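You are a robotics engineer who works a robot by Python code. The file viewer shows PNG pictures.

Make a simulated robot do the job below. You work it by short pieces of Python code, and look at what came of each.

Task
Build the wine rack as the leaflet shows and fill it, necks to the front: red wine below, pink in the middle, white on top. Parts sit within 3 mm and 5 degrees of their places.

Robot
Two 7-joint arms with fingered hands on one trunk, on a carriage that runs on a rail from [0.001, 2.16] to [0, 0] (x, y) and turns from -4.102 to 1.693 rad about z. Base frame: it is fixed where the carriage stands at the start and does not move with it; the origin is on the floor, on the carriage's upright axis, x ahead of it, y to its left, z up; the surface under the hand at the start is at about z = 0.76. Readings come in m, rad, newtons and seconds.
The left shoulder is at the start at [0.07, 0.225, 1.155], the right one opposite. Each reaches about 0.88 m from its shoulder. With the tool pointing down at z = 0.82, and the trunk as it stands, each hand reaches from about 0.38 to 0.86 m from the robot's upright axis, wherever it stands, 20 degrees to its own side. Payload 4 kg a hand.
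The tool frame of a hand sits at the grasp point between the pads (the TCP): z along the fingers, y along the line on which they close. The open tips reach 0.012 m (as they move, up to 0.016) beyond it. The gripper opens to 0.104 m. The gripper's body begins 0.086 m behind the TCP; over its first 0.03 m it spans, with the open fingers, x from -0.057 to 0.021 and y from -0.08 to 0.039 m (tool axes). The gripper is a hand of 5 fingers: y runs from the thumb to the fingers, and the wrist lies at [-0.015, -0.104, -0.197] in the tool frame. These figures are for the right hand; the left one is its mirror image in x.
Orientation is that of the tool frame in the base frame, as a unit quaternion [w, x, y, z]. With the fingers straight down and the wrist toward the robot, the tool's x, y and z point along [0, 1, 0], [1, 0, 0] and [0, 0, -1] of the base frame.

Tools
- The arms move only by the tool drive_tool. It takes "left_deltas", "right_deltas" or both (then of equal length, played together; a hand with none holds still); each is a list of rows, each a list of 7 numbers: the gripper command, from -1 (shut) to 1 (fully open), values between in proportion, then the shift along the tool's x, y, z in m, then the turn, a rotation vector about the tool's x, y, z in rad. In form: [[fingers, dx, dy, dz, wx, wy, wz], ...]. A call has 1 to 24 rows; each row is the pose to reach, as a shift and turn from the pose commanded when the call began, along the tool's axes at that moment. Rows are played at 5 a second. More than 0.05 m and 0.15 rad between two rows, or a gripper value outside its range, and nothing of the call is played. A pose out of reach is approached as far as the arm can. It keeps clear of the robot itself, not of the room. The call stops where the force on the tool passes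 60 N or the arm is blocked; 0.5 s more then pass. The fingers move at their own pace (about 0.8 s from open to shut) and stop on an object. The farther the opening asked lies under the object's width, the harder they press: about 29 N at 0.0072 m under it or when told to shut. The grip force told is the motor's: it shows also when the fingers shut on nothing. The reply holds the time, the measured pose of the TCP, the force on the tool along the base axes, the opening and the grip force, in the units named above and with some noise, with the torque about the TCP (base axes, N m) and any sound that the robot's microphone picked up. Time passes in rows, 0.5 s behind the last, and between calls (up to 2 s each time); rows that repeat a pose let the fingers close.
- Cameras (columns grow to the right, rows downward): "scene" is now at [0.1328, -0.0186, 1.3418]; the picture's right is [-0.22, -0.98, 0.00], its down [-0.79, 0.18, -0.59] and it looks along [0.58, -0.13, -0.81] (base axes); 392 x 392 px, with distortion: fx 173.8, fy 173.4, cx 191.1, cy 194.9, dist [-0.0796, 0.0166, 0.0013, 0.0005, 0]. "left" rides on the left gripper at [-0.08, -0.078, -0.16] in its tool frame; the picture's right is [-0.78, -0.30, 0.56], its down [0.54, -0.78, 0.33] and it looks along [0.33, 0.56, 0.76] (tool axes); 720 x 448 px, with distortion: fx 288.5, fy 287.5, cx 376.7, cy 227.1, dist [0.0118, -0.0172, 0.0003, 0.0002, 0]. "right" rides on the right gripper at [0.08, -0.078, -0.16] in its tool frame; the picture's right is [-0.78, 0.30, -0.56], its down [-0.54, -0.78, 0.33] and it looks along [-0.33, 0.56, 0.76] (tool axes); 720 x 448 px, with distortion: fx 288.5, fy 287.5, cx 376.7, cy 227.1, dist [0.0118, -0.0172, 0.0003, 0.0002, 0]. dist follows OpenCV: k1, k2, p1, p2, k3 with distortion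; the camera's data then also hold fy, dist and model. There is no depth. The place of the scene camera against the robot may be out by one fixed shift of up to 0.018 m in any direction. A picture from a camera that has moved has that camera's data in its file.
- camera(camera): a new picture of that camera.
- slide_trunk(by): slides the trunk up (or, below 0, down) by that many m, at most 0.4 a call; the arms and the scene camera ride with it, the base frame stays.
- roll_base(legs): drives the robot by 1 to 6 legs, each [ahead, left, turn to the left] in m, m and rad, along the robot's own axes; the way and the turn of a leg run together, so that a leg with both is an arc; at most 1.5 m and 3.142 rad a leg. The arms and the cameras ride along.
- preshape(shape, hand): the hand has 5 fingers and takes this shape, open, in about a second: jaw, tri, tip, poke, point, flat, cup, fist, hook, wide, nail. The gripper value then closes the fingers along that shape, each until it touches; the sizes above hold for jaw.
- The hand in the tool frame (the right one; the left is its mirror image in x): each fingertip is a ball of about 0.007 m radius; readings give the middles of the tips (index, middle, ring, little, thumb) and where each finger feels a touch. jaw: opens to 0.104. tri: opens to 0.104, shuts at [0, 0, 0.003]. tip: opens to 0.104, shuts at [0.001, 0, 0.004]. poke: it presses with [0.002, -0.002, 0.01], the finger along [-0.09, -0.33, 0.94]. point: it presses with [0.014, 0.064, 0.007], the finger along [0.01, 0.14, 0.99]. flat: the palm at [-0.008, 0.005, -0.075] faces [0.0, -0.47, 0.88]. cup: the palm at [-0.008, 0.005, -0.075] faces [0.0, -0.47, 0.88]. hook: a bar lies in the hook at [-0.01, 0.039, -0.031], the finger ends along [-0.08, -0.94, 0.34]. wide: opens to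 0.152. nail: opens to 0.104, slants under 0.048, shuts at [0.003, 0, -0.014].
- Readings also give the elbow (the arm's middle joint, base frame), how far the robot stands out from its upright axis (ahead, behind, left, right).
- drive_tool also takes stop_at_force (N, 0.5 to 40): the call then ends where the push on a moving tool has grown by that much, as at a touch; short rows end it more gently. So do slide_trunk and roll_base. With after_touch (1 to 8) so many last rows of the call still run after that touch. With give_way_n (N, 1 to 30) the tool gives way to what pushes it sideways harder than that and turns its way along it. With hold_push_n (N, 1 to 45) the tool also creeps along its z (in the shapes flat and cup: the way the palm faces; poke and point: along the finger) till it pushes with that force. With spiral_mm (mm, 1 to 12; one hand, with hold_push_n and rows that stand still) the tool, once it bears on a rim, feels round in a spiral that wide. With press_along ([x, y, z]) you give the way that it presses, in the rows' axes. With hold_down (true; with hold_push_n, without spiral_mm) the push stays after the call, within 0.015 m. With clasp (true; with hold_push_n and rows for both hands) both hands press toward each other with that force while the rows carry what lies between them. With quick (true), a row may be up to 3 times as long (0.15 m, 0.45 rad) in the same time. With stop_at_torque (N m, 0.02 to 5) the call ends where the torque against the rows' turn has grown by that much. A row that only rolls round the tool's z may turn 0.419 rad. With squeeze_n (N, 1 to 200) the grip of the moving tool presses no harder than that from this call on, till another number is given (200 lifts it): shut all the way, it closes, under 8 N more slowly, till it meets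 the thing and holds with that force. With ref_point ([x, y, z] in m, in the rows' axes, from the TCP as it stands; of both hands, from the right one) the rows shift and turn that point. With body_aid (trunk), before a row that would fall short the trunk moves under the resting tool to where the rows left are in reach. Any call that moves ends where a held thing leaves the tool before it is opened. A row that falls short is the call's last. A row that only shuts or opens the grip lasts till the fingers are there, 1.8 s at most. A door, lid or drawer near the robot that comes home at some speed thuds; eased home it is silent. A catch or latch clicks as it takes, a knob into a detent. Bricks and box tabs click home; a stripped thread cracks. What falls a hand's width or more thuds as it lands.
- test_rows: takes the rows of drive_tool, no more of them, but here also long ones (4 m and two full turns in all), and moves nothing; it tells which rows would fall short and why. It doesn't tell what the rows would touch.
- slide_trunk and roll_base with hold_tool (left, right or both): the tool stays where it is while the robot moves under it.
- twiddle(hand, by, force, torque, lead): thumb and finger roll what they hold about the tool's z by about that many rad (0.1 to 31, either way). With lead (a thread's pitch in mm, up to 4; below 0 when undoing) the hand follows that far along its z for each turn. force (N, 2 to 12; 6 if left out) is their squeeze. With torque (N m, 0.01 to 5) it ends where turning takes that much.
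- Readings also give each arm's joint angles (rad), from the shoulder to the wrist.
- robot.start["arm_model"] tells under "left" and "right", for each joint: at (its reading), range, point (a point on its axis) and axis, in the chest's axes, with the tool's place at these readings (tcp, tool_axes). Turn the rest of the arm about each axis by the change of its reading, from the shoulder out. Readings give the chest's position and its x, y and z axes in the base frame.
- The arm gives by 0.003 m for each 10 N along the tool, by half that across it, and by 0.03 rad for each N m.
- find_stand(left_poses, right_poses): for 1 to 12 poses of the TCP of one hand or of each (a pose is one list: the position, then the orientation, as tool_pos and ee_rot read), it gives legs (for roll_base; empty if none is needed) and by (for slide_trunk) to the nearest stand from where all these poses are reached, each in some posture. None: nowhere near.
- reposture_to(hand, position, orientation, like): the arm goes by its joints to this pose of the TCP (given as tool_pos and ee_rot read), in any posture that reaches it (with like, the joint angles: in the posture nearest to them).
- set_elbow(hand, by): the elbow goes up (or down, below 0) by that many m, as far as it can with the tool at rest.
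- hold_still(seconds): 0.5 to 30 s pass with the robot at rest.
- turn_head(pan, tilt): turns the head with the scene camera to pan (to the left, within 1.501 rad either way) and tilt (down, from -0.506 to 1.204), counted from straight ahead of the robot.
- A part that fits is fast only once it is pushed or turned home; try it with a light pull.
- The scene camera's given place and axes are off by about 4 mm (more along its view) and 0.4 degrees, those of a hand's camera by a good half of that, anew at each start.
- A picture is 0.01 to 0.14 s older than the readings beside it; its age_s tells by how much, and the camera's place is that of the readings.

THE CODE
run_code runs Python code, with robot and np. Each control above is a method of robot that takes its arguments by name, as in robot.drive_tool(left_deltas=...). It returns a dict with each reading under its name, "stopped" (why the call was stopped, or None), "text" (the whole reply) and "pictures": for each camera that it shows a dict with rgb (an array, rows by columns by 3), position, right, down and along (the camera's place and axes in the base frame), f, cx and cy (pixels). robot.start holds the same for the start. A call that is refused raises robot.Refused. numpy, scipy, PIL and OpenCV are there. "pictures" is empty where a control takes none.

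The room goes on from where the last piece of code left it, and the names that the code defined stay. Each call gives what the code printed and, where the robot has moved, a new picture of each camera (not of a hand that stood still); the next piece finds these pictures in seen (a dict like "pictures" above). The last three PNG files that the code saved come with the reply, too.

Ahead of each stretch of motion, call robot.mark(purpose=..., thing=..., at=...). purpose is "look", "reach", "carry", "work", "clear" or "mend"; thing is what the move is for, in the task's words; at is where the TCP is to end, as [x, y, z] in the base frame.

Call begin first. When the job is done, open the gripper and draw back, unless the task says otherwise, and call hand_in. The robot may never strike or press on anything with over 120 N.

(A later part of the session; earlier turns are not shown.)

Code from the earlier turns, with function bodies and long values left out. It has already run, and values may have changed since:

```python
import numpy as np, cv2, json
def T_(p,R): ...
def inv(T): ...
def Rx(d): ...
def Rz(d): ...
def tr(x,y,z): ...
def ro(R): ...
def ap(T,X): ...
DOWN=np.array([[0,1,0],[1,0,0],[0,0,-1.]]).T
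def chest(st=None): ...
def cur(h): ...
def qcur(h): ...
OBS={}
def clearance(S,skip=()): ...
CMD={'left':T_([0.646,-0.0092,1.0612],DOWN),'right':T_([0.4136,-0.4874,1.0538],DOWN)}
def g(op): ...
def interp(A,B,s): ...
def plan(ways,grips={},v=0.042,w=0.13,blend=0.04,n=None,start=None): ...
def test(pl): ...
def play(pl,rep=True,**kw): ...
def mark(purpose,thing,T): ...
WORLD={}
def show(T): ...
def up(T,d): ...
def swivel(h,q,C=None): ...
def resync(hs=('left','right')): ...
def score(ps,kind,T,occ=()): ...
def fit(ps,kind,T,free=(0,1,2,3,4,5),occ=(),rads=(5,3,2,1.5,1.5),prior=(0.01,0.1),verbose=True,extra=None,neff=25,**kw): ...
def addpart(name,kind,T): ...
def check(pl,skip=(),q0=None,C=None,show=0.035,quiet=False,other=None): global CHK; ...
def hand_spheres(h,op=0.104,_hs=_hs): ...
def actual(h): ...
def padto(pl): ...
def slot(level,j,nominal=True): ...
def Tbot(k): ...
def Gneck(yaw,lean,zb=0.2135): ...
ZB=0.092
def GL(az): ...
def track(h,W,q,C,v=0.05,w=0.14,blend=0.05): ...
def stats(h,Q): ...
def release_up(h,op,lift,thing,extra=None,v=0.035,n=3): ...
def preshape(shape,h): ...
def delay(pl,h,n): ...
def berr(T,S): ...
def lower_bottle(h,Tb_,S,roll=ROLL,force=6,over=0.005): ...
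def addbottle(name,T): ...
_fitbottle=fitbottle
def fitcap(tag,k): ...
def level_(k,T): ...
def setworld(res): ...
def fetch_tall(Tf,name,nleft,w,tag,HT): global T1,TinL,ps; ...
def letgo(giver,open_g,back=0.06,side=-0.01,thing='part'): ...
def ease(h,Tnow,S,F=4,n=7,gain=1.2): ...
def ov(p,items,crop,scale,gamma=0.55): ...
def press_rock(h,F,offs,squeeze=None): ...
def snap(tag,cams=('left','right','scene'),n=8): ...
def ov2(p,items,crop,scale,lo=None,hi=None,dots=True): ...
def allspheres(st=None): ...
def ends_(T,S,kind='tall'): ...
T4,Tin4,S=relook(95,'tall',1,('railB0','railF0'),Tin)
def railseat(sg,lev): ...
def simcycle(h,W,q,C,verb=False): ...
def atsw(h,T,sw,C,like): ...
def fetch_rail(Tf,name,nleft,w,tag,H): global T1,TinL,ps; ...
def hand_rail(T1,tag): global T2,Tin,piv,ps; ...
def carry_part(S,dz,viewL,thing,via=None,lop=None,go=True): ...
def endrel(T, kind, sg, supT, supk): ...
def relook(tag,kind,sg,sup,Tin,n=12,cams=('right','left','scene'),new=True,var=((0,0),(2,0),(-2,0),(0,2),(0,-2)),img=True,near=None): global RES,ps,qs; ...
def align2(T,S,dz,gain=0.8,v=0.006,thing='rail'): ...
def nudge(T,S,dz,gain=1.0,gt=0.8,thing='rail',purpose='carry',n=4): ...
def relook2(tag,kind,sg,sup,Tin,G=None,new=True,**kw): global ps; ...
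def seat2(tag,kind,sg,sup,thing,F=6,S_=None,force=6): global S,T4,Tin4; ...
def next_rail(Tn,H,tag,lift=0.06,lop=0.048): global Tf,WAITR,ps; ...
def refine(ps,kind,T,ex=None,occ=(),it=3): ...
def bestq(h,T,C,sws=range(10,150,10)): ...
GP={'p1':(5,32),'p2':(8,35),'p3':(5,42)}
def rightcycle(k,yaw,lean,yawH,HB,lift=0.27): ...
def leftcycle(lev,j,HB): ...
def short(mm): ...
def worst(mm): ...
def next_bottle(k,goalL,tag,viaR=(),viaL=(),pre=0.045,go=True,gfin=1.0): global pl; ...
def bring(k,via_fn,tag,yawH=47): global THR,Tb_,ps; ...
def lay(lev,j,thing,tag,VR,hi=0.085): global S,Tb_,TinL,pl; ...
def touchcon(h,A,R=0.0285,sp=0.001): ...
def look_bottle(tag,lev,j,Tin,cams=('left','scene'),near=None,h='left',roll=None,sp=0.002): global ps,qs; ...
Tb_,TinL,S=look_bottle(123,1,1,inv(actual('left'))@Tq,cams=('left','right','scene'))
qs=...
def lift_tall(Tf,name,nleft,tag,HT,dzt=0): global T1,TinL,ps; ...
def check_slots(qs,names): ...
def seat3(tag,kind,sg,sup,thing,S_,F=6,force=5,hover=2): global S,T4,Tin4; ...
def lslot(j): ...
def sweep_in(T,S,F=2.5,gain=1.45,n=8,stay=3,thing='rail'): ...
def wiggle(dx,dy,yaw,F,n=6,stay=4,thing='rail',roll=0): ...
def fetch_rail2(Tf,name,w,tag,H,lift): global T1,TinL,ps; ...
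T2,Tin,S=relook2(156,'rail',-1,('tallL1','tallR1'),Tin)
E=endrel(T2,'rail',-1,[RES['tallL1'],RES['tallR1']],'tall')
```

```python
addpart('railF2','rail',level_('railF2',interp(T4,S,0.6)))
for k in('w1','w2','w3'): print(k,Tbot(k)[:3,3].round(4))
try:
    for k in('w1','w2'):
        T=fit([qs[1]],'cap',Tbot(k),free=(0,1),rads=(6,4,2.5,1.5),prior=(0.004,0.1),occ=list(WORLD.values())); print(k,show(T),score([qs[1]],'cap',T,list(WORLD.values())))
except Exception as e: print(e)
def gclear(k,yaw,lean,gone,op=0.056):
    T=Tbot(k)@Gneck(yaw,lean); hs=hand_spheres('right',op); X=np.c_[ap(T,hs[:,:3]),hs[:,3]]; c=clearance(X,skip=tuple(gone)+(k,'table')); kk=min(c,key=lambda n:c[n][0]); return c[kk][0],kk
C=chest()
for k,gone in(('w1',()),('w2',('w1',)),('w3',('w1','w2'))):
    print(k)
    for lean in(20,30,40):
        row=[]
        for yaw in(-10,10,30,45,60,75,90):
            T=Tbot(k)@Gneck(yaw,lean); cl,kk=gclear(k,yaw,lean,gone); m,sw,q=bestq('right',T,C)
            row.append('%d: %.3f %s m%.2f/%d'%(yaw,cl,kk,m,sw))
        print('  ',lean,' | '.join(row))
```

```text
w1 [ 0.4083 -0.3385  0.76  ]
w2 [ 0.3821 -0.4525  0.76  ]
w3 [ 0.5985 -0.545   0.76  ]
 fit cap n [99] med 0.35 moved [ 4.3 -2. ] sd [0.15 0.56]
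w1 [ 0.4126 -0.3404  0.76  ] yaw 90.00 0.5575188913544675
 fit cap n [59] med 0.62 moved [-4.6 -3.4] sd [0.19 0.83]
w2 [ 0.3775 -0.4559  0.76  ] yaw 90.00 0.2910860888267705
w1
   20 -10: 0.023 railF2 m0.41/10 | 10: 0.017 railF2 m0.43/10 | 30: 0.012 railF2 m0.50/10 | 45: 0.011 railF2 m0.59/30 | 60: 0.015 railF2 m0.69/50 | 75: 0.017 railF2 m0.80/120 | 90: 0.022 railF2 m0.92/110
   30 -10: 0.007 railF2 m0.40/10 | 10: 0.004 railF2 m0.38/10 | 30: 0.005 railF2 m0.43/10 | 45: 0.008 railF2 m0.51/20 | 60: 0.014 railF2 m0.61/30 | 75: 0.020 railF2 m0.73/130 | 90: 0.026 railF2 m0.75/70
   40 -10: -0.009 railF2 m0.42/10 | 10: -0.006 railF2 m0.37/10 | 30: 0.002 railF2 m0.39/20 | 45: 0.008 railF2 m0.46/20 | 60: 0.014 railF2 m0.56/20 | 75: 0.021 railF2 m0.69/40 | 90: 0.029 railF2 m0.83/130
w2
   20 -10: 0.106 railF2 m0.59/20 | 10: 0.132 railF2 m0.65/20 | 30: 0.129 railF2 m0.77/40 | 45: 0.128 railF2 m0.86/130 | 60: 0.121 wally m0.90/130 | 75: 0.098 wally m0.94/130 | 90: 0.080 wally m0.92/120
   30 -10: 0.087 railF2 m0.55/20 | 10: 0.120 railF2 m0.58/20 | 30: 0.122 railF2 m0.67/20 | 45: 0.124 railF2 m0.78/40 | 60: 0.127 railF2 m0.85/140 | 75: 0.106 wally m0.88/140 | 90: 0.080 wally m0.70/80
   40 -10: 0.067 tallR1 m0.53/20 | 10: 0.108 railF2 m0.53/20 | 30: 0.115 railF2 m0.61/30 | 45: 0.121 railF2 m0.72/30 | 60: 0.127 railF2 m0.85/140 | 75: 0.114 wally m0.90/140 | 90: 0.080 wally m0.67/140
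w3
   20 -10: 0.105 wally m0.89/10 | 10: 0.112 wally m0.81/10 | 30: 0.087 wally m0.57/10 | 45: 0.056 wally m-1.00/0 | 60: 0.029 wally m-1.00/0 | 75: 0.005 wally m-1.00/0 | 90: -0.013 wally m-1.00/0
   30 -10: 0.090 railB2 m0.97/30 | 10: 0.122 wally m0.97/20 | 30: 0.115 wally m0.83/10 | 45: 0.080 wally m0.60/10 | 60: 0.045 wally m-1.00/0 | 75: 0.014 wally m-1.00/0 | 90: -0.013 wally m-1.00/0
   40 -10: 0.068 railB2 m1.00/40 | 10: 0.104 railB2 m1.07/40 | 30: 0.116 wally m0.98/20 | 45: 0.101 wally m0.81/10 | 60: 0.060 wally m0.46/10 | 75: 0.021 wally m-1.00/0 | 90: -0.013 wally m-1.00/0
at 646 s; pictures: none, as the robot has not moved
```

```python
HB2=T_([0.54,-0.13,1.115],np.eye(3)); A=actual('right')
def wcycle(k,yaw,lean,yawH,HB,mid):
    G=Gneck(yaw,lean); Tg=Tbot(k)@G; THR=HB@ro(Rz(yawH-yaw))@G
    return [up(Tg,0.09),Tg,up(Tg,0.2),T_([mid[0],mid[1],THR[2,3]-0.01],interp(Tg,THR,0.5)[:3,:3]),THR,tr(0,-0.07,0.045)@THR]
for dz in(0,0.05):
  C=up(chest(),dz)
  for yaw,lean in((60,20),(75,20),(75,30),(90,30),(30,12),(45,15)):
    for yawH in(47,65):
        W=[up(A,dz),up(A,0.08+dz)]+wcycle('w1',yaw,lean,yawH,HB2,(0.47,-0.34)); mm,QQ=simcycle('right',W,qcur('right'),C)
        print(dz,yaw,lean,yawH,'cl %.3f'%gclear('w1',yaw,lean,())[0],short(mm),'path %.1f'%np.abs(np.diff(QQ,axis=0)).sum())
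```

```text
0 60 20 47 cl 0.015 0.12(q4)sw87 0.12(q4)sw113 0.55(q4)sw120 0.48(q4)sw103 0.48(q4)sw76 0.46(q6)sw62 0.41(q6)sw57 path 16.3
0 60 20 65 cl 0.015 0.12(q4)sw87 0.12(q4)sw113 0.55(q4)sw120 0.48(q4)sw103 0.48(q4)sw74 0.56(q6)sw62 0.46(q6)sw57 path 15.5
0 75 20 47 cl 0.017 0.12(q4)sw87 0.12(q4)sw111 0.40(q5)sw119 0.40(q5)sw100 0.60(q4)sw74 0.52(q4)sw66 0.47(q6)sw61 path 16.9
0 75 20 65 cl 0.017 0.12(q4)sw87 0.12(q4)sw111 0.40(q5)sw119 0.40(q5)sw100 0.60(q4)sw73 0.61(q4)sw66 0.51(q6)sw61 path 16.2
0 75 30 47 cl 0.020 0.12(q4)sw87 0.12(q4)sw114 0.11(q5)sw123 0.11(q5)sw104 0.50(q4)sw82 0.40(q4)sw62 0.41(q4)sw58 path 20.0
0 75 30 65 cl 0.020 0.12(q4)sw87 0.12(q4)sw114 0.11(q5)sw123 0.11(q5)sw104 0.50(q4)sw80 0.48(q4)sw64 0.48(q4)sw60 path 18.9
0 90 30 47 cl 0.026 0.12(q4)sw87 0.12(q4)sw112 0.17(q5)sw122 0.17(q5)sw101 0.46(q5)sw79 0.41(q4)sw67 0.41(q4)sw63 path 19.3
0 90 30 65 cl 0.026 0.12(q4)sw87 0.12(q4)sw112 0.17(q5)sw122 0.17(q5)sw101 0.46(q5)sw78 0.48(q4)sw69 0.48(q4)sw64 path 18.4
0 30 12 47 cl 0.019 0.12(q4)sw87 0.12(q4)sw114 0.44(q4)sw119 0.37(q4)sw105 0.37(q4)sw73 0.43(q6)sw59 0.35(q6)sw54 path 13.9
0 30 12 65 cl 0.019 0.12(q4)sw87 0.12(q4)sw114 0.44(q4)sw119 0.37(q4)sw105 0.37(q4)sw72 0.46(q6)sw58 0.34(q6)sw53 path 13.8
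0 45 15 47 cl 0.012 0.12(q4)sw87 0.12(q4)sw114 0.50(q4)sw120 0.43(q4)sw104 0.43(q4)sw74 0.45(q6)sw60 0.38(q6)sw56 path 13.8
0 45 15 65 cl 0.012 0.12(q4)sw87 0.12(q4)sw114 0.50(q4)sw120 0.43(q4)sw104 0.43(q4)sw72 0.51(q6)sw60 0.39(q6)sw55 path 13.3
0.05 60 20 47 cl 0.015 0.12(q4)sw87 0.12(q4)sw118 0.26(q5)sw124 0.26(q5)sw108 0.50(q4)sw85 0.46(q4)sw67 0.47(q4)sw64 path 17.5
0.05 60 20 65 cl 0.015 0.12(q4)sw87 0.12(q4)sw118 0.26(q5)sw124 0.26(q5)sw108 0.50(q4)sw83 0.55(q4)sw68 0.55(q4)sw65 path 16.7
0.05 75 20 47 cl 0.017 0.12(q4)sw87 0.12(q4)sw116 0.25(q5)sw123 0.25(q5)sw105 0.60(q5)sw83 0.46(q4)sw70 0.47(q4)sw67 path 17.6
0.05 75 20 65 cl 0.017 0.12(q4)sw87 0.12(q4)sw116 0.25(q5)sw123 0.25(q5)sw105 0.60(q5)sw82 0.55(q4)sw71 0.55(q4)sw67 path 16.9
0.05 75 30 47 cl 0.020 0.12(q4)sw87 0.12(q4)sw119 0.03(q5)sw122 0.03(q5)sw120 0.24(q5)sw119 0.03(q2)sw146! 0.03(q2)sw144! path 23.1
0.05 75 30 65 cl 0.020 0.12(q4)sw87 0.12(q4)sw119 0.03(q5)sw122 0.03(q5)sw120 0.24(q5)sw111 0.06(q2)sw142 0.06(q2)sw128 path 23.7
0.05 90 30 47 cl 0.026 0.12(q4)sw87 0.12(q4)sw118 0.03(q5)sw126 0.03(q5)sw107 0.41(q5)sw89 0.35(q4)sw68 0.36(q4)sw66 path 20.4
0.05 90 30 65 cl 0.026 0.12(q4)sw87 0.12(q4)sw118 0.03(q5)sw126 0.03(q5)sw107 0.41(q5)sw86 0.43(q4)sw71 0.43(q4)sw69 path 19.3
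0.05 30 12 47 cl 0.019 0.12(q4)sw87 0.12(q4)sw117 0.51(q4)sw122 0.39(q4)sw109 0.39(q4)sw83 0.54(q4)sw65 0.52(q6)sw62 path 14.4
0.05 30 12 65 cl 0.019 0.12(q4)sw87 0.12(q4)sw117 0.51(q4)sw122 0.39(q4)sw109 0.39(q4)sw82 0.61(q6)sw65 0.50(q6)sw61 path 14.5
0.05 45 15 47 cl 0.012 0.12(q4)sw87 0.12(q4)sw118 0.57(q4)sw123 0.45(q4)sw109 0.45(q4)sw83 0.51(q4)sw65 0.52(q4)sw62 path 14.3
0.05 45 15 65 cl 0.012 0.12(q4)sw87 0.12(q4)sw118 0.57(q4)sw123 0.45(q4)sw109 0.45(q4)sw82 0.60(q4)sw65 0.53(q6)sw62 path 13.9
at 646 s; pictures: none, as the robot has not moved
```

```python
C=chest()
for lean in(0,5,10):
    print(lean,[(yaw,round(gclear('w1',yaw,lean,())[0],3),gclear('w1',yaw,lean,())[1]) for yaw in(-10,0,10,20,30,45)])
for p1,p2,p3 in(((10,5),(30,15),(10,33)),((10,5),(30,15),(10,25)),((10,5),(45,20),(15,35)),((20,5),(20,10),(10,30))):
    W=[A,up(A,0.08)]+wcycle('w1',*p1,50,HB2,(0.47,-0.34))+wcycle('w2',*p2,50,HB2,(0.47,-0.36))+wcycle('w3',*p3,50,HB2,(0.56,-0.38)); mm,QQ=simcycle('right',W,qcur('right'),C)
    print(p1,p2,p3,short(mm),'path %.1f'%np.abs(np.diff(QQ,axis=0)).sum())
```

```text
0 [(-10, 0.054, 'railF2'), (0, 0.049, 'railF2'), (10, 0.042, 'railF2'), (20, 0.035, 'railF2'), (30, 0.028, 'railF2'), (45, 0.019, 'railF2')]
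5 [(-10, 0.046, 'railF2'), (0, 0.043, 'railF2'), (10, 0.037, 'railF2'), (20, 0.03, 'railF2'), (30, 0.025, 'railF2'), (45, 0.017, 'railF2')]
10 [(-10, 0.039, 'railF2'), (0, 0.036, 'railF2'), (10, 0.031, 'railF2'), (20, 0.026, 'railF2'), (30, 0.02, 'railF2'), (45, 0.015, 'railF2')]
(10, 5) (30, 15) (10, 33) 0.12(q4)sw87 0.12(q4)sw112 0.40(q4)sw118 0.34(q4)sw103 0.34(q4)sw72 0.44(q6)sw58 0.33(q6)sw53 0.33(q6)sw121 0.45(q5)sw126 0.45(q5)sw114 0.54(q2)sw84 0.28(q2)sw120 0.28(q2)sw109 0.03(q1)sw143 0.03(q1)sw161! 0.03(q1)sw161! 0.03(q2)sw150 0.03(q2)sw140! 0.03(q2)sw127! path 46.2
(10, 5) (30, 15) (10, 25) 0.12(q4)sw87 0.12(q4)sw112 0.40(q4)sw118 0.34(q4)sw103 0.34(q4)sw72 0.44(q6)sw58 0.33(q6)sw53 0.33(q6)sw121 0.45(q5)sw126 0.45(q5)sw114 0.54(q2)sw84 0.28(q2)sw120 0.28(q2)sw109 0.03(q1)sw149 0.03(q5)sw161! 0.03(q1)sw133! 0.36(q1)sw121 0.08(q2)sw137 0.08(q2)sw120 path 44.9
(10, 5) (45, 20) (15, 35) 0.12(q4)sw87 0.12(q4)sw112 0.40(q4)sw118 0.34(q4)sw103 0.34(q4)sw72 0.44(q6)sw58 0.33(q6)sw53 0.33(q6)sw120 0.12(q5)sw126 0.12(q5)sw112 0.52(q5)sw91 0.24(q2)sw124 0.24(q2)sw112 0.03(q1)sw141 0.03(q1)sw160! 0.03(q1)sw153! 0.11(q2)sw144 0.03(q2)sw141! 0.03(q2)sw130! path 47.0
(20, 5) (20, 10) (10, 30) 0.12(q4)sw87 0.12(q4)sw113 0.46(q4)sw119 0.40(q4)sw103 0.40(q4)sw71 0.45(q6)sw59 0.34(q6)sw54 0.34(q6)sw122 0.69(q4)sw127 0.54(q2)sw114 0.54(q2)sw73 0.31(q6)sw49 0.23(q6)sw44 0.23(q6)sw69 0.97(q4)sw69 0.97(q4)sw63 0.59(q6)sw58 0.35(q6)sw53 0.33(q6)sw49 path 37.2
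at 646 s; pictures: none, as the robot has not moved
```

```python
GP.update({'w1':(12,5),'w2':(15,8),'w3':(10,30)}); HB=HB2; WAITL=HB@GL(-90)@tr(0,0,-0.075)
OBS['w1']=('bottle',tr(0.002,0,0)@Tbot('w1'))
G=Gneck(*GP['w1']); PRE=up(Tbot('w1')@G,0.045)
mark('reach','white wine',PRE); preshape('jaw','left'); resync(('left',)); A=actual('right')
plr=release_up('right',0.034,0.065,'',extra=[T_([0.42,-0.30,1.10],interp(A,PRE,0.8)[:3,:3]),up(PRE,0.04),PRE]); plr['right']=[(T,gr if i<7 else g(0.056)) for i,(T,gr) in enumerate(plr['right'])]
pll=delay(plan({'left':[T_([0.50,0.10,1.2],interp(CMD['left'],WAITL,0.55)[:3,:3]),WAITL]},grips={'left':1.0},v=0.035,w=0.13),'left',4)
pl=padto({**pll,**plr}); check(pl); print(test(pl))
```

```text
left jaw None 0.1042
rows 17 self (0.233, 'thumb.0', 'cam', 16)
  left margin 0.29 err 0.0001 0.001 q [ 1.01  0.34 -1.28  1.83  0.22 -0.61  2.27] sw 63 elbow [0.35 0.44 1.21]
  right margin 0.15 err 0.0000 0.000 q [ 0.81  1.69 -1.4   2.03  0.89 -0.42  0.54] sw 115 elbow [ 0.05 -0.44  1.39]
  near: [('r', 'railF2', 0.005, 'finger3.1', 0), ('r', 's1M', 0.017, 'finger1.0', 0), ('r', 'w1', 0.022, 'finger0.0', 14)]
  test: every row is in reach
True
at 647 s; pictures: scene, left
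```

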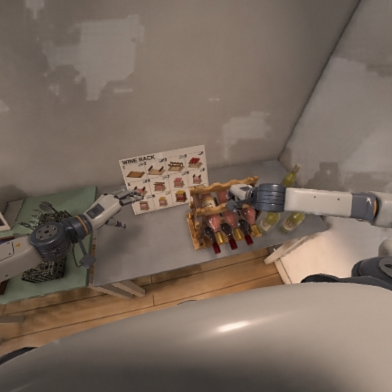

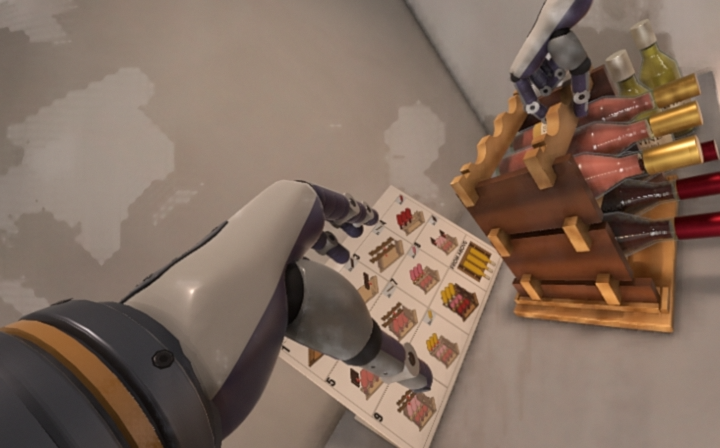

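```python
if play(pl): fitcap(158,'w1')
```

```text
left pos [ 0.5397 -0.0633  1.226 ] off mm [-0.3 -0.7 -0.4] deg [ 0.1 -0.1  0.2] F [-0.3, 1.0, 0.8] M [-0.03, 0.02, -0.02] open 0.0993 grip 0.0 q [ 1.    0.33 -1.27  1.82  0.22 -0.62  2.26] elbow [0.35 0.44 1.2 ]
right pos [ 0.4072 -0.3372  1.0206] off mm [-3.   1.  -0.9] deg [ 0.  -0.1 -0.2] F [0.9, -0.7, 0.1] M [0.03, 0.02, -0.01] open 0.0556 grip 0.0 q [ 0.74  1.7  -1.35  2.04  0.87 -0.41  0.57] elbow [ 0.05 -0.44  1.4 ]
   t: 651.9 | left joints allow a turn about the tool's z of: [6.109, -2.793] | right joints allow a turn about the tool's z of: [2.443, 0.0] | chest position: [0.0017, 0.1205, 1.377]
 fit cap n [92] med 0.55 moved [0.8 0.6] sd [0.11 0.13]
w1 [ 0.4111 -0.3379  0.76  ] yaw 90.00 score 0.42
at 652 s; pictures: scene, right, left, b.png
```

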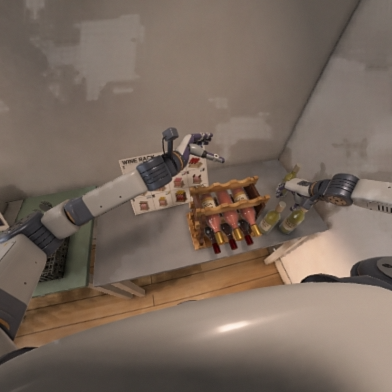

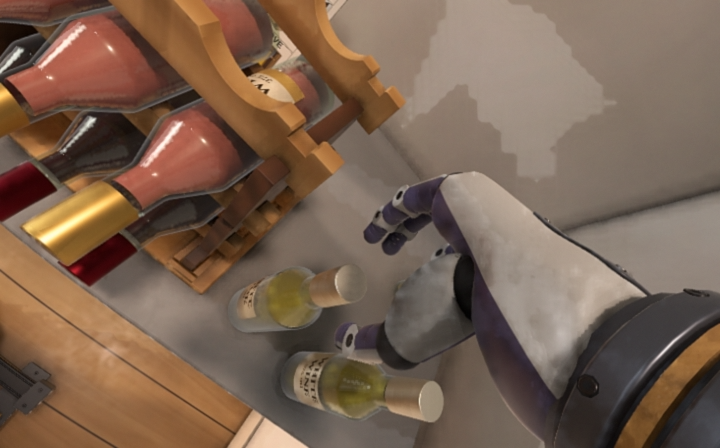

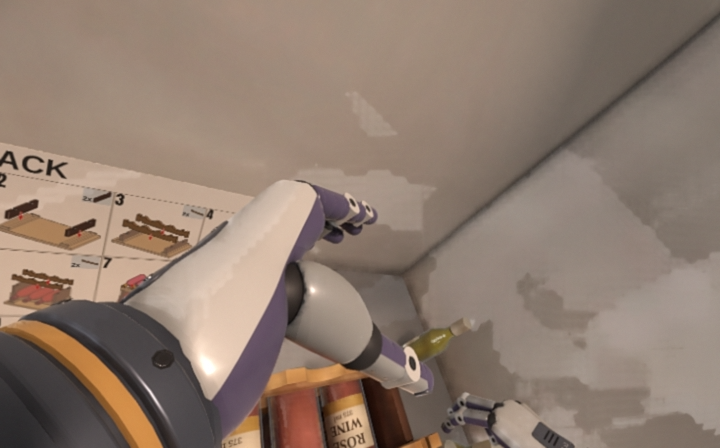

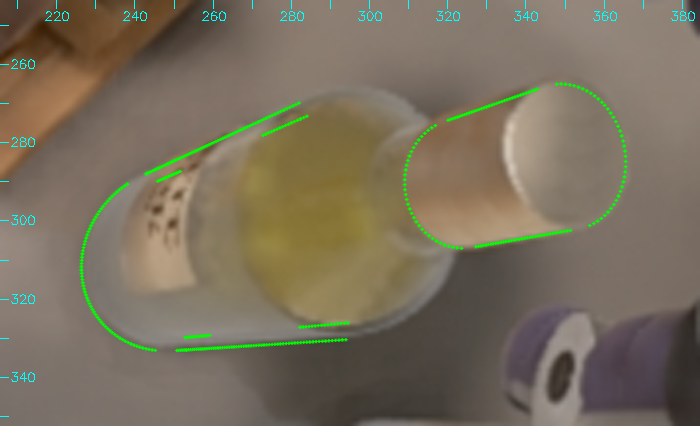

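```python
print(bring('w1',lambda A,THR:[tr(0,-0.004,0.2)@A,T_([0.445,-0.325,THR[2,3]-0.012],interp(A,THR,0.5)[:3,:3])],159,yawH=50))
```

```text
off lateral -1.0 along pinch -0.3 z -0.8
right pos [ 0.4108 -0.3395  0.976 ] off mm [-0.2 -0.8  0.3] deg [-0. -0. -0.] F [-1.2, 0.1, 0.6] M [0.03, -0.01, -0.02] open 0.0183 grip 20.3 q [ 0.71  1.61 -1.41  1.95  0.69 -0.36  0.7 ] elbow [ 0.07 -0.45  1.38]
   t: 656.1 | left_mean force: [0.04, 0.21, -0.06] | right_mean force: [0.07, -0.19, 0.04] | right_touch: [[0.0073, 0.0136, 0.0044], [-0.0068, 0.0117, 0.0043], -, -, [0.0, -0.0124, 0.0028]] | right joints allow a turn about the tool's z of: [2.618, 0.0] | chest position: [0.0015, 0.1201, 1.377]
cap off the pinch centre mm [0.4 3. ] R 18.2
grip ok True
rows 21 self (0.047, 'finger0.0', 'held', 20)
  right margin 0.38 err 0.0001 0.000 q [ 1.27  0.91 -0.67  1.8   1.51 -1.61 -0.13] sw 56 elbow [ 0.28 -0.37  1.33]
  near: [('r', 'table', -0.009, 'held', 0), ('r', 'base', 0.03, 'held', 0), ('r', 'railF2', 0.033, 'held', 10)]
  test: every row is in reach
right pos [ 0.541  -0.129   1.3295] off mm [ 0.4  1.9 -1. ] deg [-0.   0.3 -0.3] F [0.8, 0.1, -5.8] M [0.03, -0.02, -0.01] open 0.0167 grip 28.2 q [ 1.34  0.95 -0.77  1.8   1.55 -1.55 -0.12] elbow [ 0.27 -0.37  1.34]
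   t: 661.3 | right_touch: [[0.0074, 0.0138, 0.0037], [-0.0056, 0.0129, 0.0051], -, -, [-0.0005, -0.0123, 0.0028]] | right joints allow a turn about the tool's z of: [3.316, -2.618] | chest position: [0.002, 0.1212, 1.377]
 fit cap n [72, 45, 66] med 0.33 moved [-0.1  0.1  0.   0.   0. ] sd [0.46 0.55 0.06 0.14 0.13]
 body [(62, 4.4, -0.4), (85, 5.1, -0.5), (120, 4.1, 1.2), (22, 3.6, 0.6), (55, 4.9, -0.6), (85, 3.2, 0.4), (120, 5.8, -0.9)]
 pivot moved mm [-0.2  1.6 -1. ] axis [0.01  0.023 1.   ] was [0.005 0.001 1.   ]
[ 0.5382 -0.1318  1.1133] yaw 127.70 [0.0099 0.0226 0.9997]
True
at 661 s; pictures: scene, right, a.png
```

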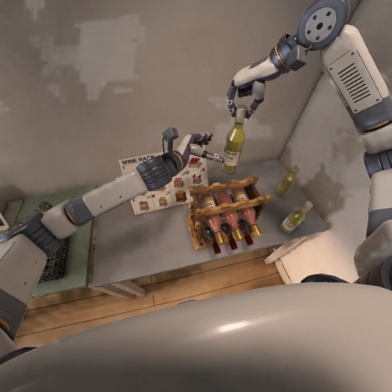

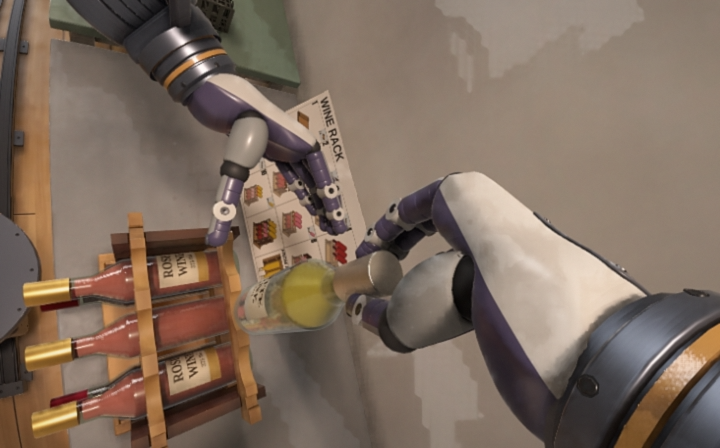

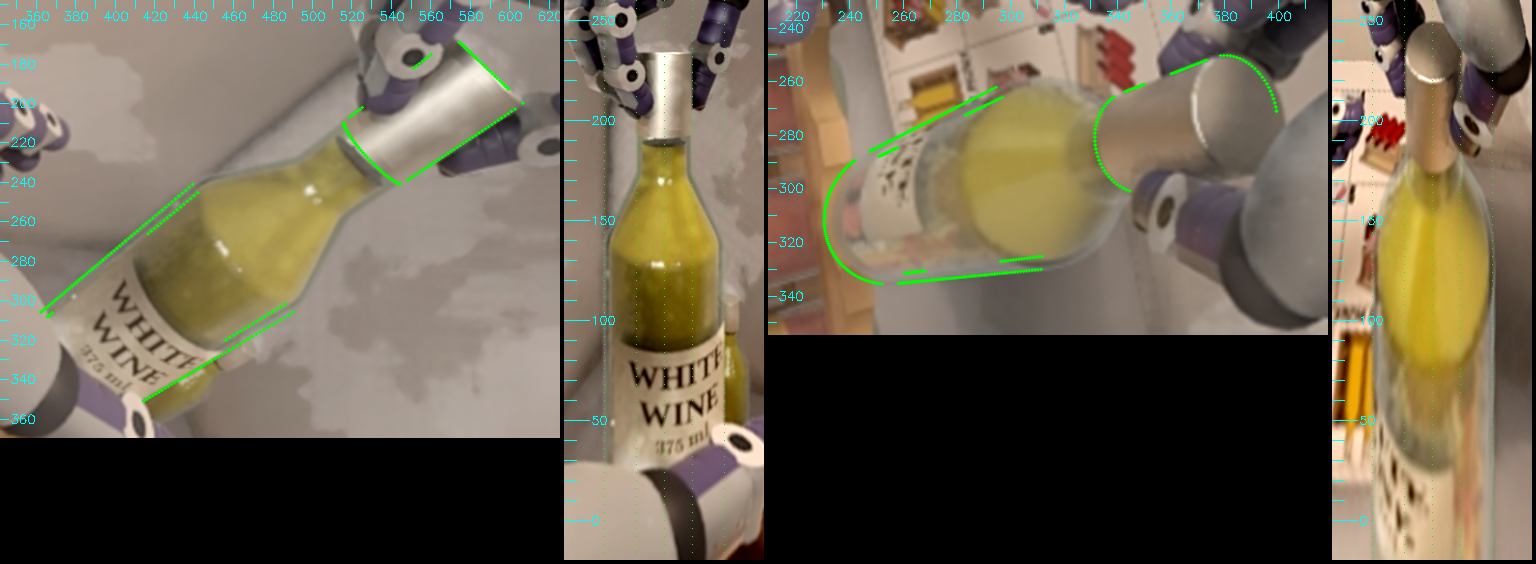

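```python
VR2=T_([0.50,-0.28,1.33],Rz(45)@Rx(-10)@DOWN)
print(lay(2,-1,'white wine',160,[VR2]))
```

```text
rows 6 self (0.015, 'thumb.2', 'held', 5)
  left margin 0.53 err 0.0001 0.000 q [ 0.95  0.12 -1.28  1.64  0.11 -0.61  2.27] sw 57 elbow [0.35 0.37 1.18]
  near: []
  test: every row is in reach
off [-0.1  0.4  0.4] None
left pos [ 0.5383 -0.1341  1.2073] off mm [-1.1 -0.2  2. ] deg [-0.  -0.4 -0.3] F [-2.1, 0.0, -0.2] M [-0.01, -0.18, 0.04] open 0.0469 grip 28.7 q [ 0.96  0.13 -1.28  1.64  0.1  -0.6   2.28] elbow [0.36 0.37 1.19]
   t: 666.1 | left_mean force: [0.04, -0.01, -0.04] | left_touch: [[-0.0053, 0.0289, 0.0024], [0.011, 0.0296, 0.0035], [0.0283, 0.0309, 0.0006], -, [-0.0001, -0.0277, 0.0002]] | right_mean force: [0.21, 0.04, -6.65] | right_touch: [[0.0087, 0.014, 0.0041], [-0.0078, 0.0104, 0.002], -, -, [0.0015, -0.0121, 0.0024]] | left joints allow a turn about the tool's z of: [5.934, -2.443] | chest position: [0.0016, 0.1212, 1.3775]
left ok True
rows 23 self (0.012, 'held', 'thumb.1', 0)
  left margin 0.38 err 0.0001 0.000 q [ 0.99 -0.02 -1.57  1.32 -0.76 -0.02  1.58] sw 68 elbow [0.36 0.32 1.19]
  right margin 0.36 err 0.0002 0.000 q [ 1.19  1.34 -0.65  1.8   1.69 -1.46 -0.4 ] sw 65 elbow [ 0.16 -0.43  1.36]
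  near: [('l', 'railB2', 0.01, 'held', 22), ('l', 'railF2', 0.01, 'held', 22)]
  test: every row is in reach
left pos [ 0.4706 -0.201   1.0771] off mm [ 2.   2.7 -0.2] deg [-0.2  0.7 -0.1] F [-0.3, 0.5, -0.9] M [-0.01, 0.04, -0.01] open 0.0452 grip 29.2 q [ 0.98 -0.02 -1.56  1.31 -0.65 -0.01  1.47] elbow [0.35 0.32 1.19]
right pos [ 0.4996 -0.2781  1.3336] off mm [-0.4  1.9  3.6] deg [ 0.1 -0.2  0.4] F [-0.6, -0.1, -0.2] M [-0.03, 0.01, -0.02] open 0.0575 grip 0.1 q [ 1.18  1.32 -0.62  1.8   1.69 -1.48 -0.4 ] elbow [ 0.16 -0.43  1.36]
   t: 672.6 | left_touch: [[-0.0059, 0.0293, 0.0022], [0.0104, 0.0302, 0.004], [0.027, 0.0297, -0.0003], -, [-0.0007, -0.0291, -0.0001]] | left joints allow a turn about the tool's z of: [1.92, -1.396] | right joints allow a turn about the tool's z of: [1.571, -2.618] | chest position: [0.0015, 0.1211, 1.3778]
l/tallR1 88 0.14 | l/railB2 67 0.21 | l/railF2 85 0.24 | r/base 165 0.24 | r/lowR 53 0.15 | r/railB0 31 0.18 | r/railF0 25 0.18 | r/tallR0 72 0.11 | r/railB1 32 0.22 | r/railF1 30 0.13 | r/tallR1 119 0.40 | r/tallL1 65 0.21 | r/railB2 116 0.19 | r/railF2 171 0.37 | s/base 207 0.39 | s/lowL 48 0.37 | s/railB0 32 0.16 | s/railF0 31 0.24 | s/tallL0 107 0.26 | s/railF1 55 0.19 | s/tallR1 19 0.11 | s/tallL1 75 0.31 | s/railF2 188 0.24
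 cams [[0.0, 0.0, 0.0], [0.8, -1.0, -0.0], [1.2, -1.3, -1.3]]
base [ 0.4878 -0.1286  0.76  ] yaw 89.94
 cap scores [0.45, 0.44, 0.42, 0.41, 0.41, 0.4, 0.39, 0.39]
 fit cap n [65, 92, 100] med 0.45 moved [ 0.5  0.1  0.   0.  -0.1] sd [0.8  0.55 0.04 0.15 0.21]
 body [(120, 5.5, 0.5), (15, 4.2, -1.4), (125, 4.1, 0.6)]
 pivot moved mm [ 2.  -0.9 -0.8] axis [-0.999 -0.002  0.039] was [-0.999  0.004  0.037]
bottle - slot at back rail [ 4.   3.2 20.7] front rail [ 4.   2.6 24.6]
 in hand moved [ 1.2  0.  -2.1] [-1.2 -0.9  0. ]
True
at 673 s; pictures: scene, right, left, a.png
```

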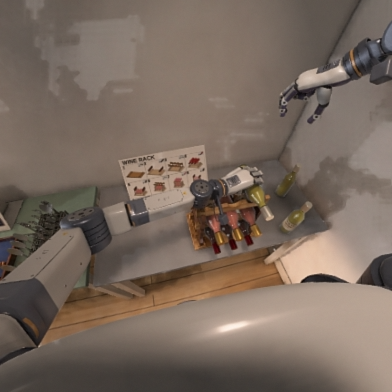

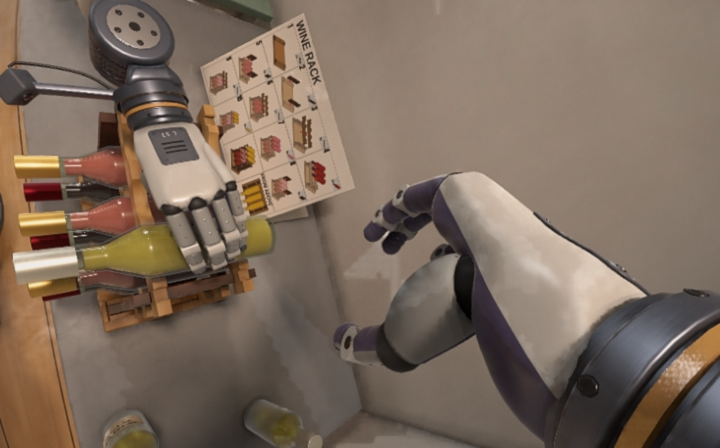

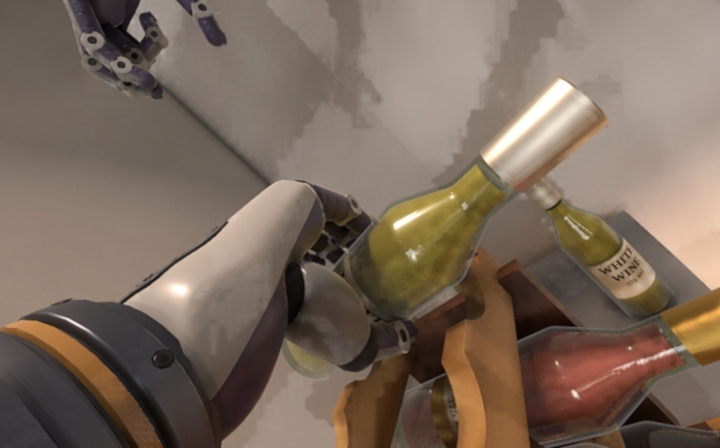

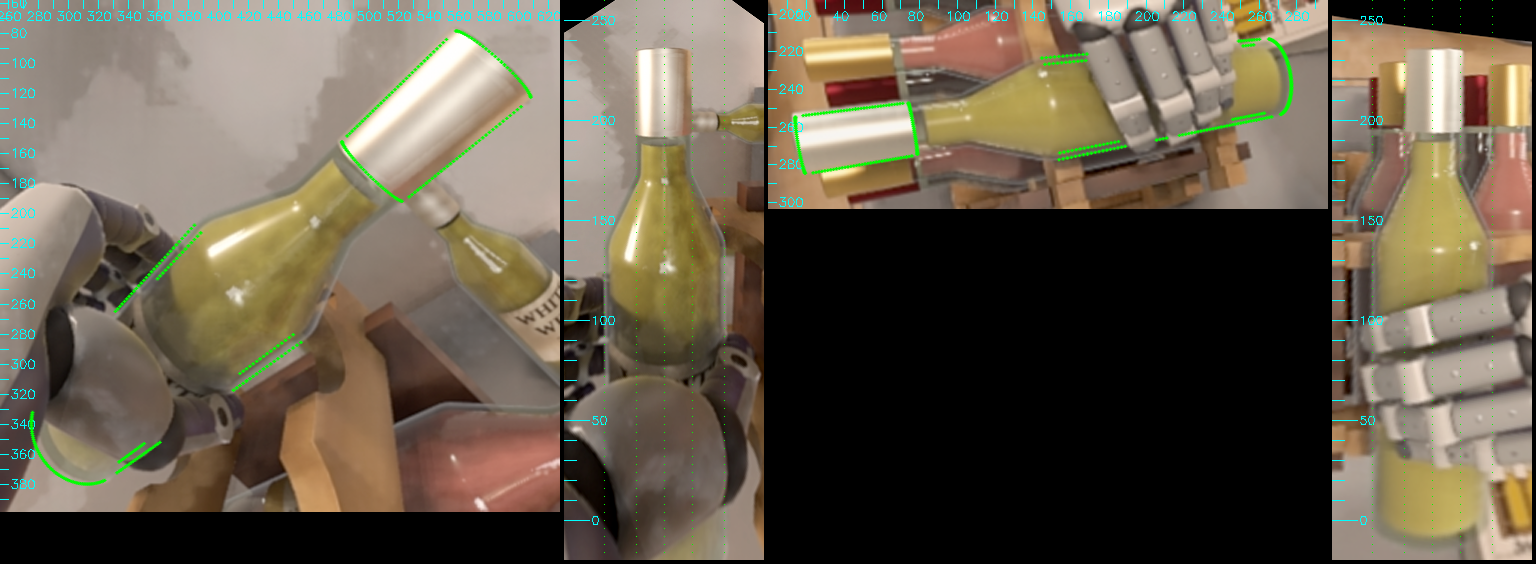

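```python
Tt=S@ro(Rz(45))@inv(TinL); Q,e=track('left',[cur('left'),Tt],qcur('left'),chest(),v=0.005,w=0.02); print(np.round(stats('left',Q),2),Q[-1].round(2),e)
mark('carry','white wine',Tt)
Tq=lower_bottle('left',Tb_,S); berr(Tq,S)
Tb_,TinL,S=look_bottle(161,2,-1,inv(actual('left'))@Tq,cams=('left','right','scene'))
```

```text
[0.36 0.02 0.44] [ 0.89 -0.04 -1.49  1.26 -0.72  0.04  1.39] 8.123668656424902e-05
stopped: False | down mm 24.2 of 23.4 dF [ 2.4 -0.7  3.2]
left pos [ 0.4635 -0.2027  1.0527] off mm [-2.8  2.   3.7] deg [-0.1 -0.2  0. ] F [2.1, -0.2, 2.3] M [-0.04, 0.0, 0.07] open 0.0453 grip 28.6 q [ 0.87 -0.04 -1.49  1.26 -0.72  0.04  1.37] elbow [0.33 0.3  1.16]
   t: 675.2 | left_touch: [[-0.0047, 0.0286, 0.0031], [0.0105, 0.03, 0.0037], [0.0265, 0.0301, 0.0003], -, [0.0004, -0.0276, -0.0005]] | left joints allow a turn about the tool's z of: [1.745, -1.047] | chest position: [0.0006, 0.1223, 1.3777]
bottle - slot at back rail [-2.9  1.  -0.5] front rail [-2.9  1.  -0.8]
l/tallR1 30 0.11 | l/railB2 48 0.32 | l/railF2 61 0.09 | r/base 106 0.80 | r/lowR 53 0.14 | r/railB0 29 0.62 | r/railF0 25 0.27 | r/tallR0 79 0.15 | r/railB1 37 0.42 | r/railF1 28 0.52 | r/tallR1 115 0.36 | r/tallL1 59 0.21 | r/railB2 185 0.28 | r/railF2 95 0.30 | s/base 200 0.40 | s/lowL 41 0.54 | s/railF0 33 0.15 | s/tallL0 92 0.26 | s/railF1 55 0.35 | s/tallL1 75 0.36 | s/railB2 21 0.43 | s/railF2 139 0.23
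 cams [[0.0, 0.0, 0.0], [-0.8, 2.2, 1.0], [1.3, 0.1, 1.4]]
base [ 0.4862 -0.1292  0.76  ] yaw 89.98
 cap scores [0.45, 0.45, 0.45, 0.45, 0.43, 0.43, 0.43, 0.42]
 fit cap n [38, 98, 66] med 0.49 moved [-1.4  2.2  0.   0.6  0.3] sd [0.99 0.64 0.04 0.17 0.26]
 body [(128, 4.1, -3.3), (18, 4.8, -2.2), (128, 3.8, 0.5)]
 pivot moved mm [ 0.4 -1.6  1.6] axis [-0.998  0.009  0.059] was [-0.997 -0.005  0.073]
bottle - slot at back rail [-1.3 -1.1 -3.2] front rail [-1.1 -0.5  2.7]
 in hand moved [ 0.1  2.3 -0.4] [-2.3 -2.7  0.1]
at 675 s; pictures: scene, left, a.png
```

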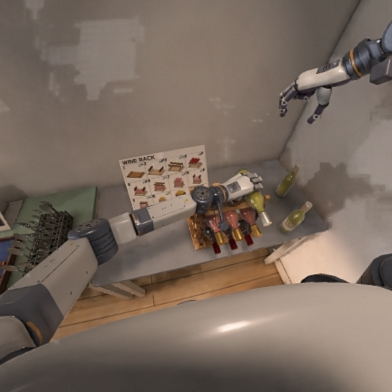

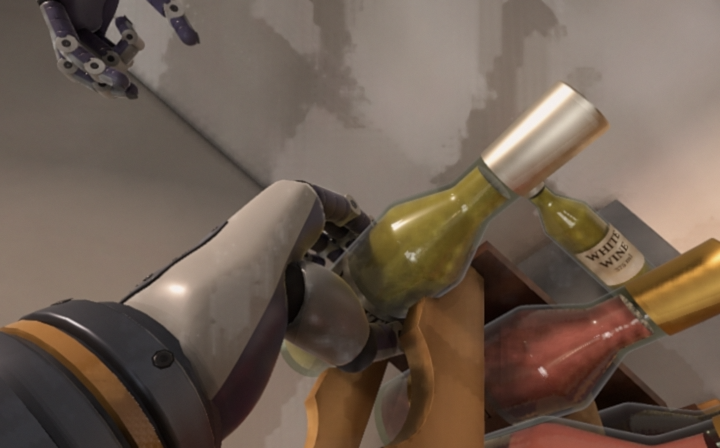

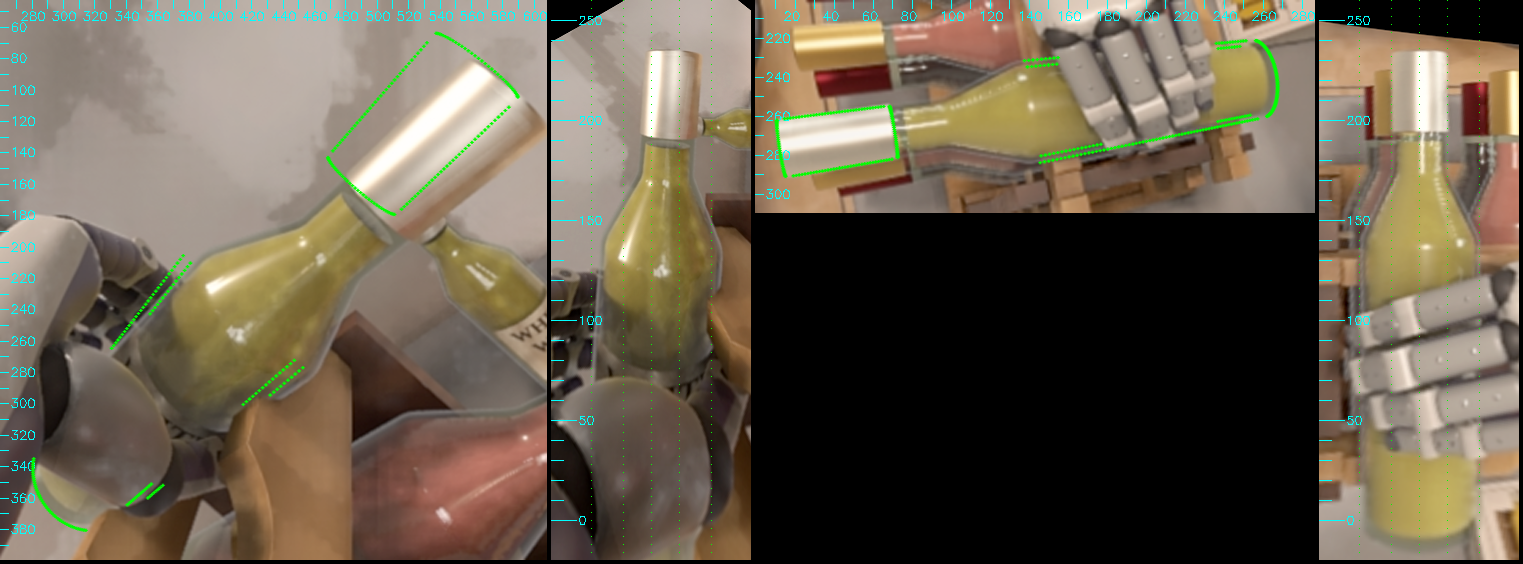

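```python
Tr=_fitbottle(qs,Tq,piv=ZB,sp=0.003,sa=0.03,rads=(5,3,2,1.5)); berr(Tr,S)
for p in qs:
    T=fit([p],'cap',S,free=(2,),rads=(5,3,2,1.5),prior=(0.01,0.1),occ=list(WORLD.values()),verbose=False); print(p['cam'],((T[:3,3]-S[:3,3])*1e3).round(1),round(score([p],'cap',T,list(WORLD.values())),2))
def axial(qs,names):
    for n in names:
        S0=slot(int(n[1]),{'R':-1,'M':0,'L':1}[n[2]],False); out=[]
        for p in qs:
            try:
                T=fit([p],'cap',S0,free=(0,1,2),rads=(5,3,2,1.5),prior=[0.0003,0.0003,0.005,1,1,1],occ=list(WORLD.values()),verbose=False); sc=score([p],'cap',T,list(WORLD.values()))
                if sc>0.3: out.append('%s %s sc %.2f'%(p['cam'],((T[:3,3]-S0[:3,3])*1e3).round(1),sc))
            except Exception as e: pass
        print(n,out)
axial(qs,['s1R','s1M','s1L'])
```

```text
fit cap n [63, 98, 93] med 0.48 moved [ 0. -0. -0. -0. -0.] sd [0.72 0.59 0.04 0.16 0.2 ]
 body [(18, 5.5, -0.3), (128, 3.5, 0.4)]
 pivot moved mm [ 0.3 -1.3 -0.2] axis [-1.     0.011 -0.002] was [-1.     0.003 -0.004]
bottle - slot at back rail [-1.2 -0.9 -0.8] front rail [-1.2 -0.  -0.9]
left [-0.5  0.   0. ] 0.13
right [-1.1  0.   0. ] 0.52
scene [-2.9  0.   0. ] 0.59
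s1R ['right [ 0.3 -2.3 -0.1] sc 0.58', 'scene [-0.9  0.2 -0.1] sc 0.56']
s1M ['left [ 1.   0.6 -0.4] sc 0.36', 'right [ 1.  -0.6 -0.1] sc 0.58', 'scene [-0.7  0.1 -0.1] sc 0.47']
s1L ['right [ 3.2 -0.7 -0.2] sc 0.56', 'scene [ 1.2  0.3 -0.1] sc 0.63']
at 675 s; pictures: a.png
```

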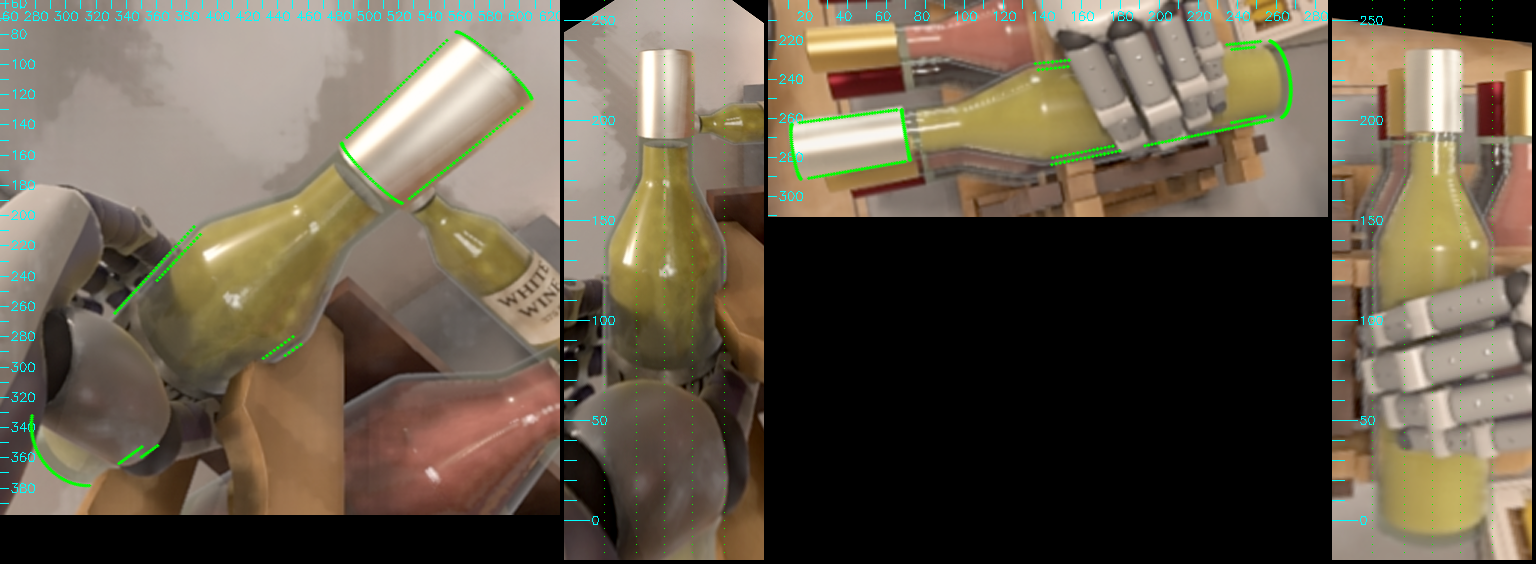

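```python
import inspect
addbottle('s2R',slot(2,-1,False))
ok=next_bottle('w2',WAITL,162,go=False)
print(CHK['self_'], {k:v for k,v in CHK['worst'].items() if v[0]<0.03})
print(len(pl['left']),len(pl['right']))
```

```text
rows 20 self (0.134, 'finger1.1', 'finger0.0', 4)
  left margin 0.36 err 0.0001 0.000 q [ 0.97  0.32 -1.23  1.82  0.25 -0.62  2.19] sw 60 elbow [0.35 0.43 1.2 ]
  right margin 0.57 err 0.0000 0.000 q [ 0.71  1.79 -1.4   1.77  1.92 -0.23 -0.61] sw 125 elbow [ 0.03 -0.44  1.42]
  near: [('l', 'railF2', 0.004, 'thumb.2', 0), ('l', 's2R', 0.005, 'finger0.0', 3), ('r', 'w2', 0.022, 'finger0.0', 11), ('l', 's1R', 0.033, 'thumb.0', 0)]
  test: every row is in reach
not played
(0.134, 'finger1.1', 'finger0.0', 4) {('left', 'railF2'): (0.003709246205705438, 'thumb.2', 0), ('left', 's2R'): (0.005020097966207282, 'finger0.0', 3), ('right', 'w2'): (0.022104729367771993, 'finger0.0', 11)}
20 20
at 675 s; pictures: scene
```

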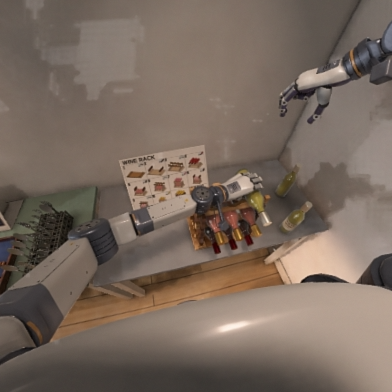

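```python
PRE=up(Tbot('w2')@Gneck(*GP['w2']),0.045)
mark('reach','white wine',PRE)
ok=play(pl)
if ok: fitcap(162,'w2')
print(ok, swivel.__doc__)
```

```text
left pos [ 0.5419 -0.0655  1.2237] off mm [ 1.9 -2.9 -2.7] deg [ 0.2 -0.  -0.2] F [0.5, -0.4, 0.5] M [0.02, 0.03, -0.01] open 0.0972 grip 0.1 q [ 1.02  0.33 -1.3   1.81  0.21 -0.6   2.28] elbow [0.36 0.43 1.21]
right pos [ 0.3839 -0.4555  1.0184] off mm [ 1.9 -3.4 -3.1] deg [0.1 0.  0.2] F [-0.8, -0.4, 0.3] M [0.02, -0.01, 0.0] open 0.0558 grip 0.1 q [ 0.76  1.78 -1.44  1.76  1.94 -0.24 -0.64] elbow [ 0.03 -0.44  1.41]
   t: 680.5 | left joints allow a turn about the tool's z of: [6.109, -2.269] | right joints allow a turn about the tool's z of: [0.0, 0.0] | chest position: [0.0006, 0.1219, 1.3778]
 fit cap n [84] med 0.54 moved [2.1 3.1] sd [0.12 0.1 ]
w2 [ 0.3843 -0.4494  0.76  ] yaw 90.00 score 0.43
True None
at 682 s; pictures: scene, right, left, b.png
```

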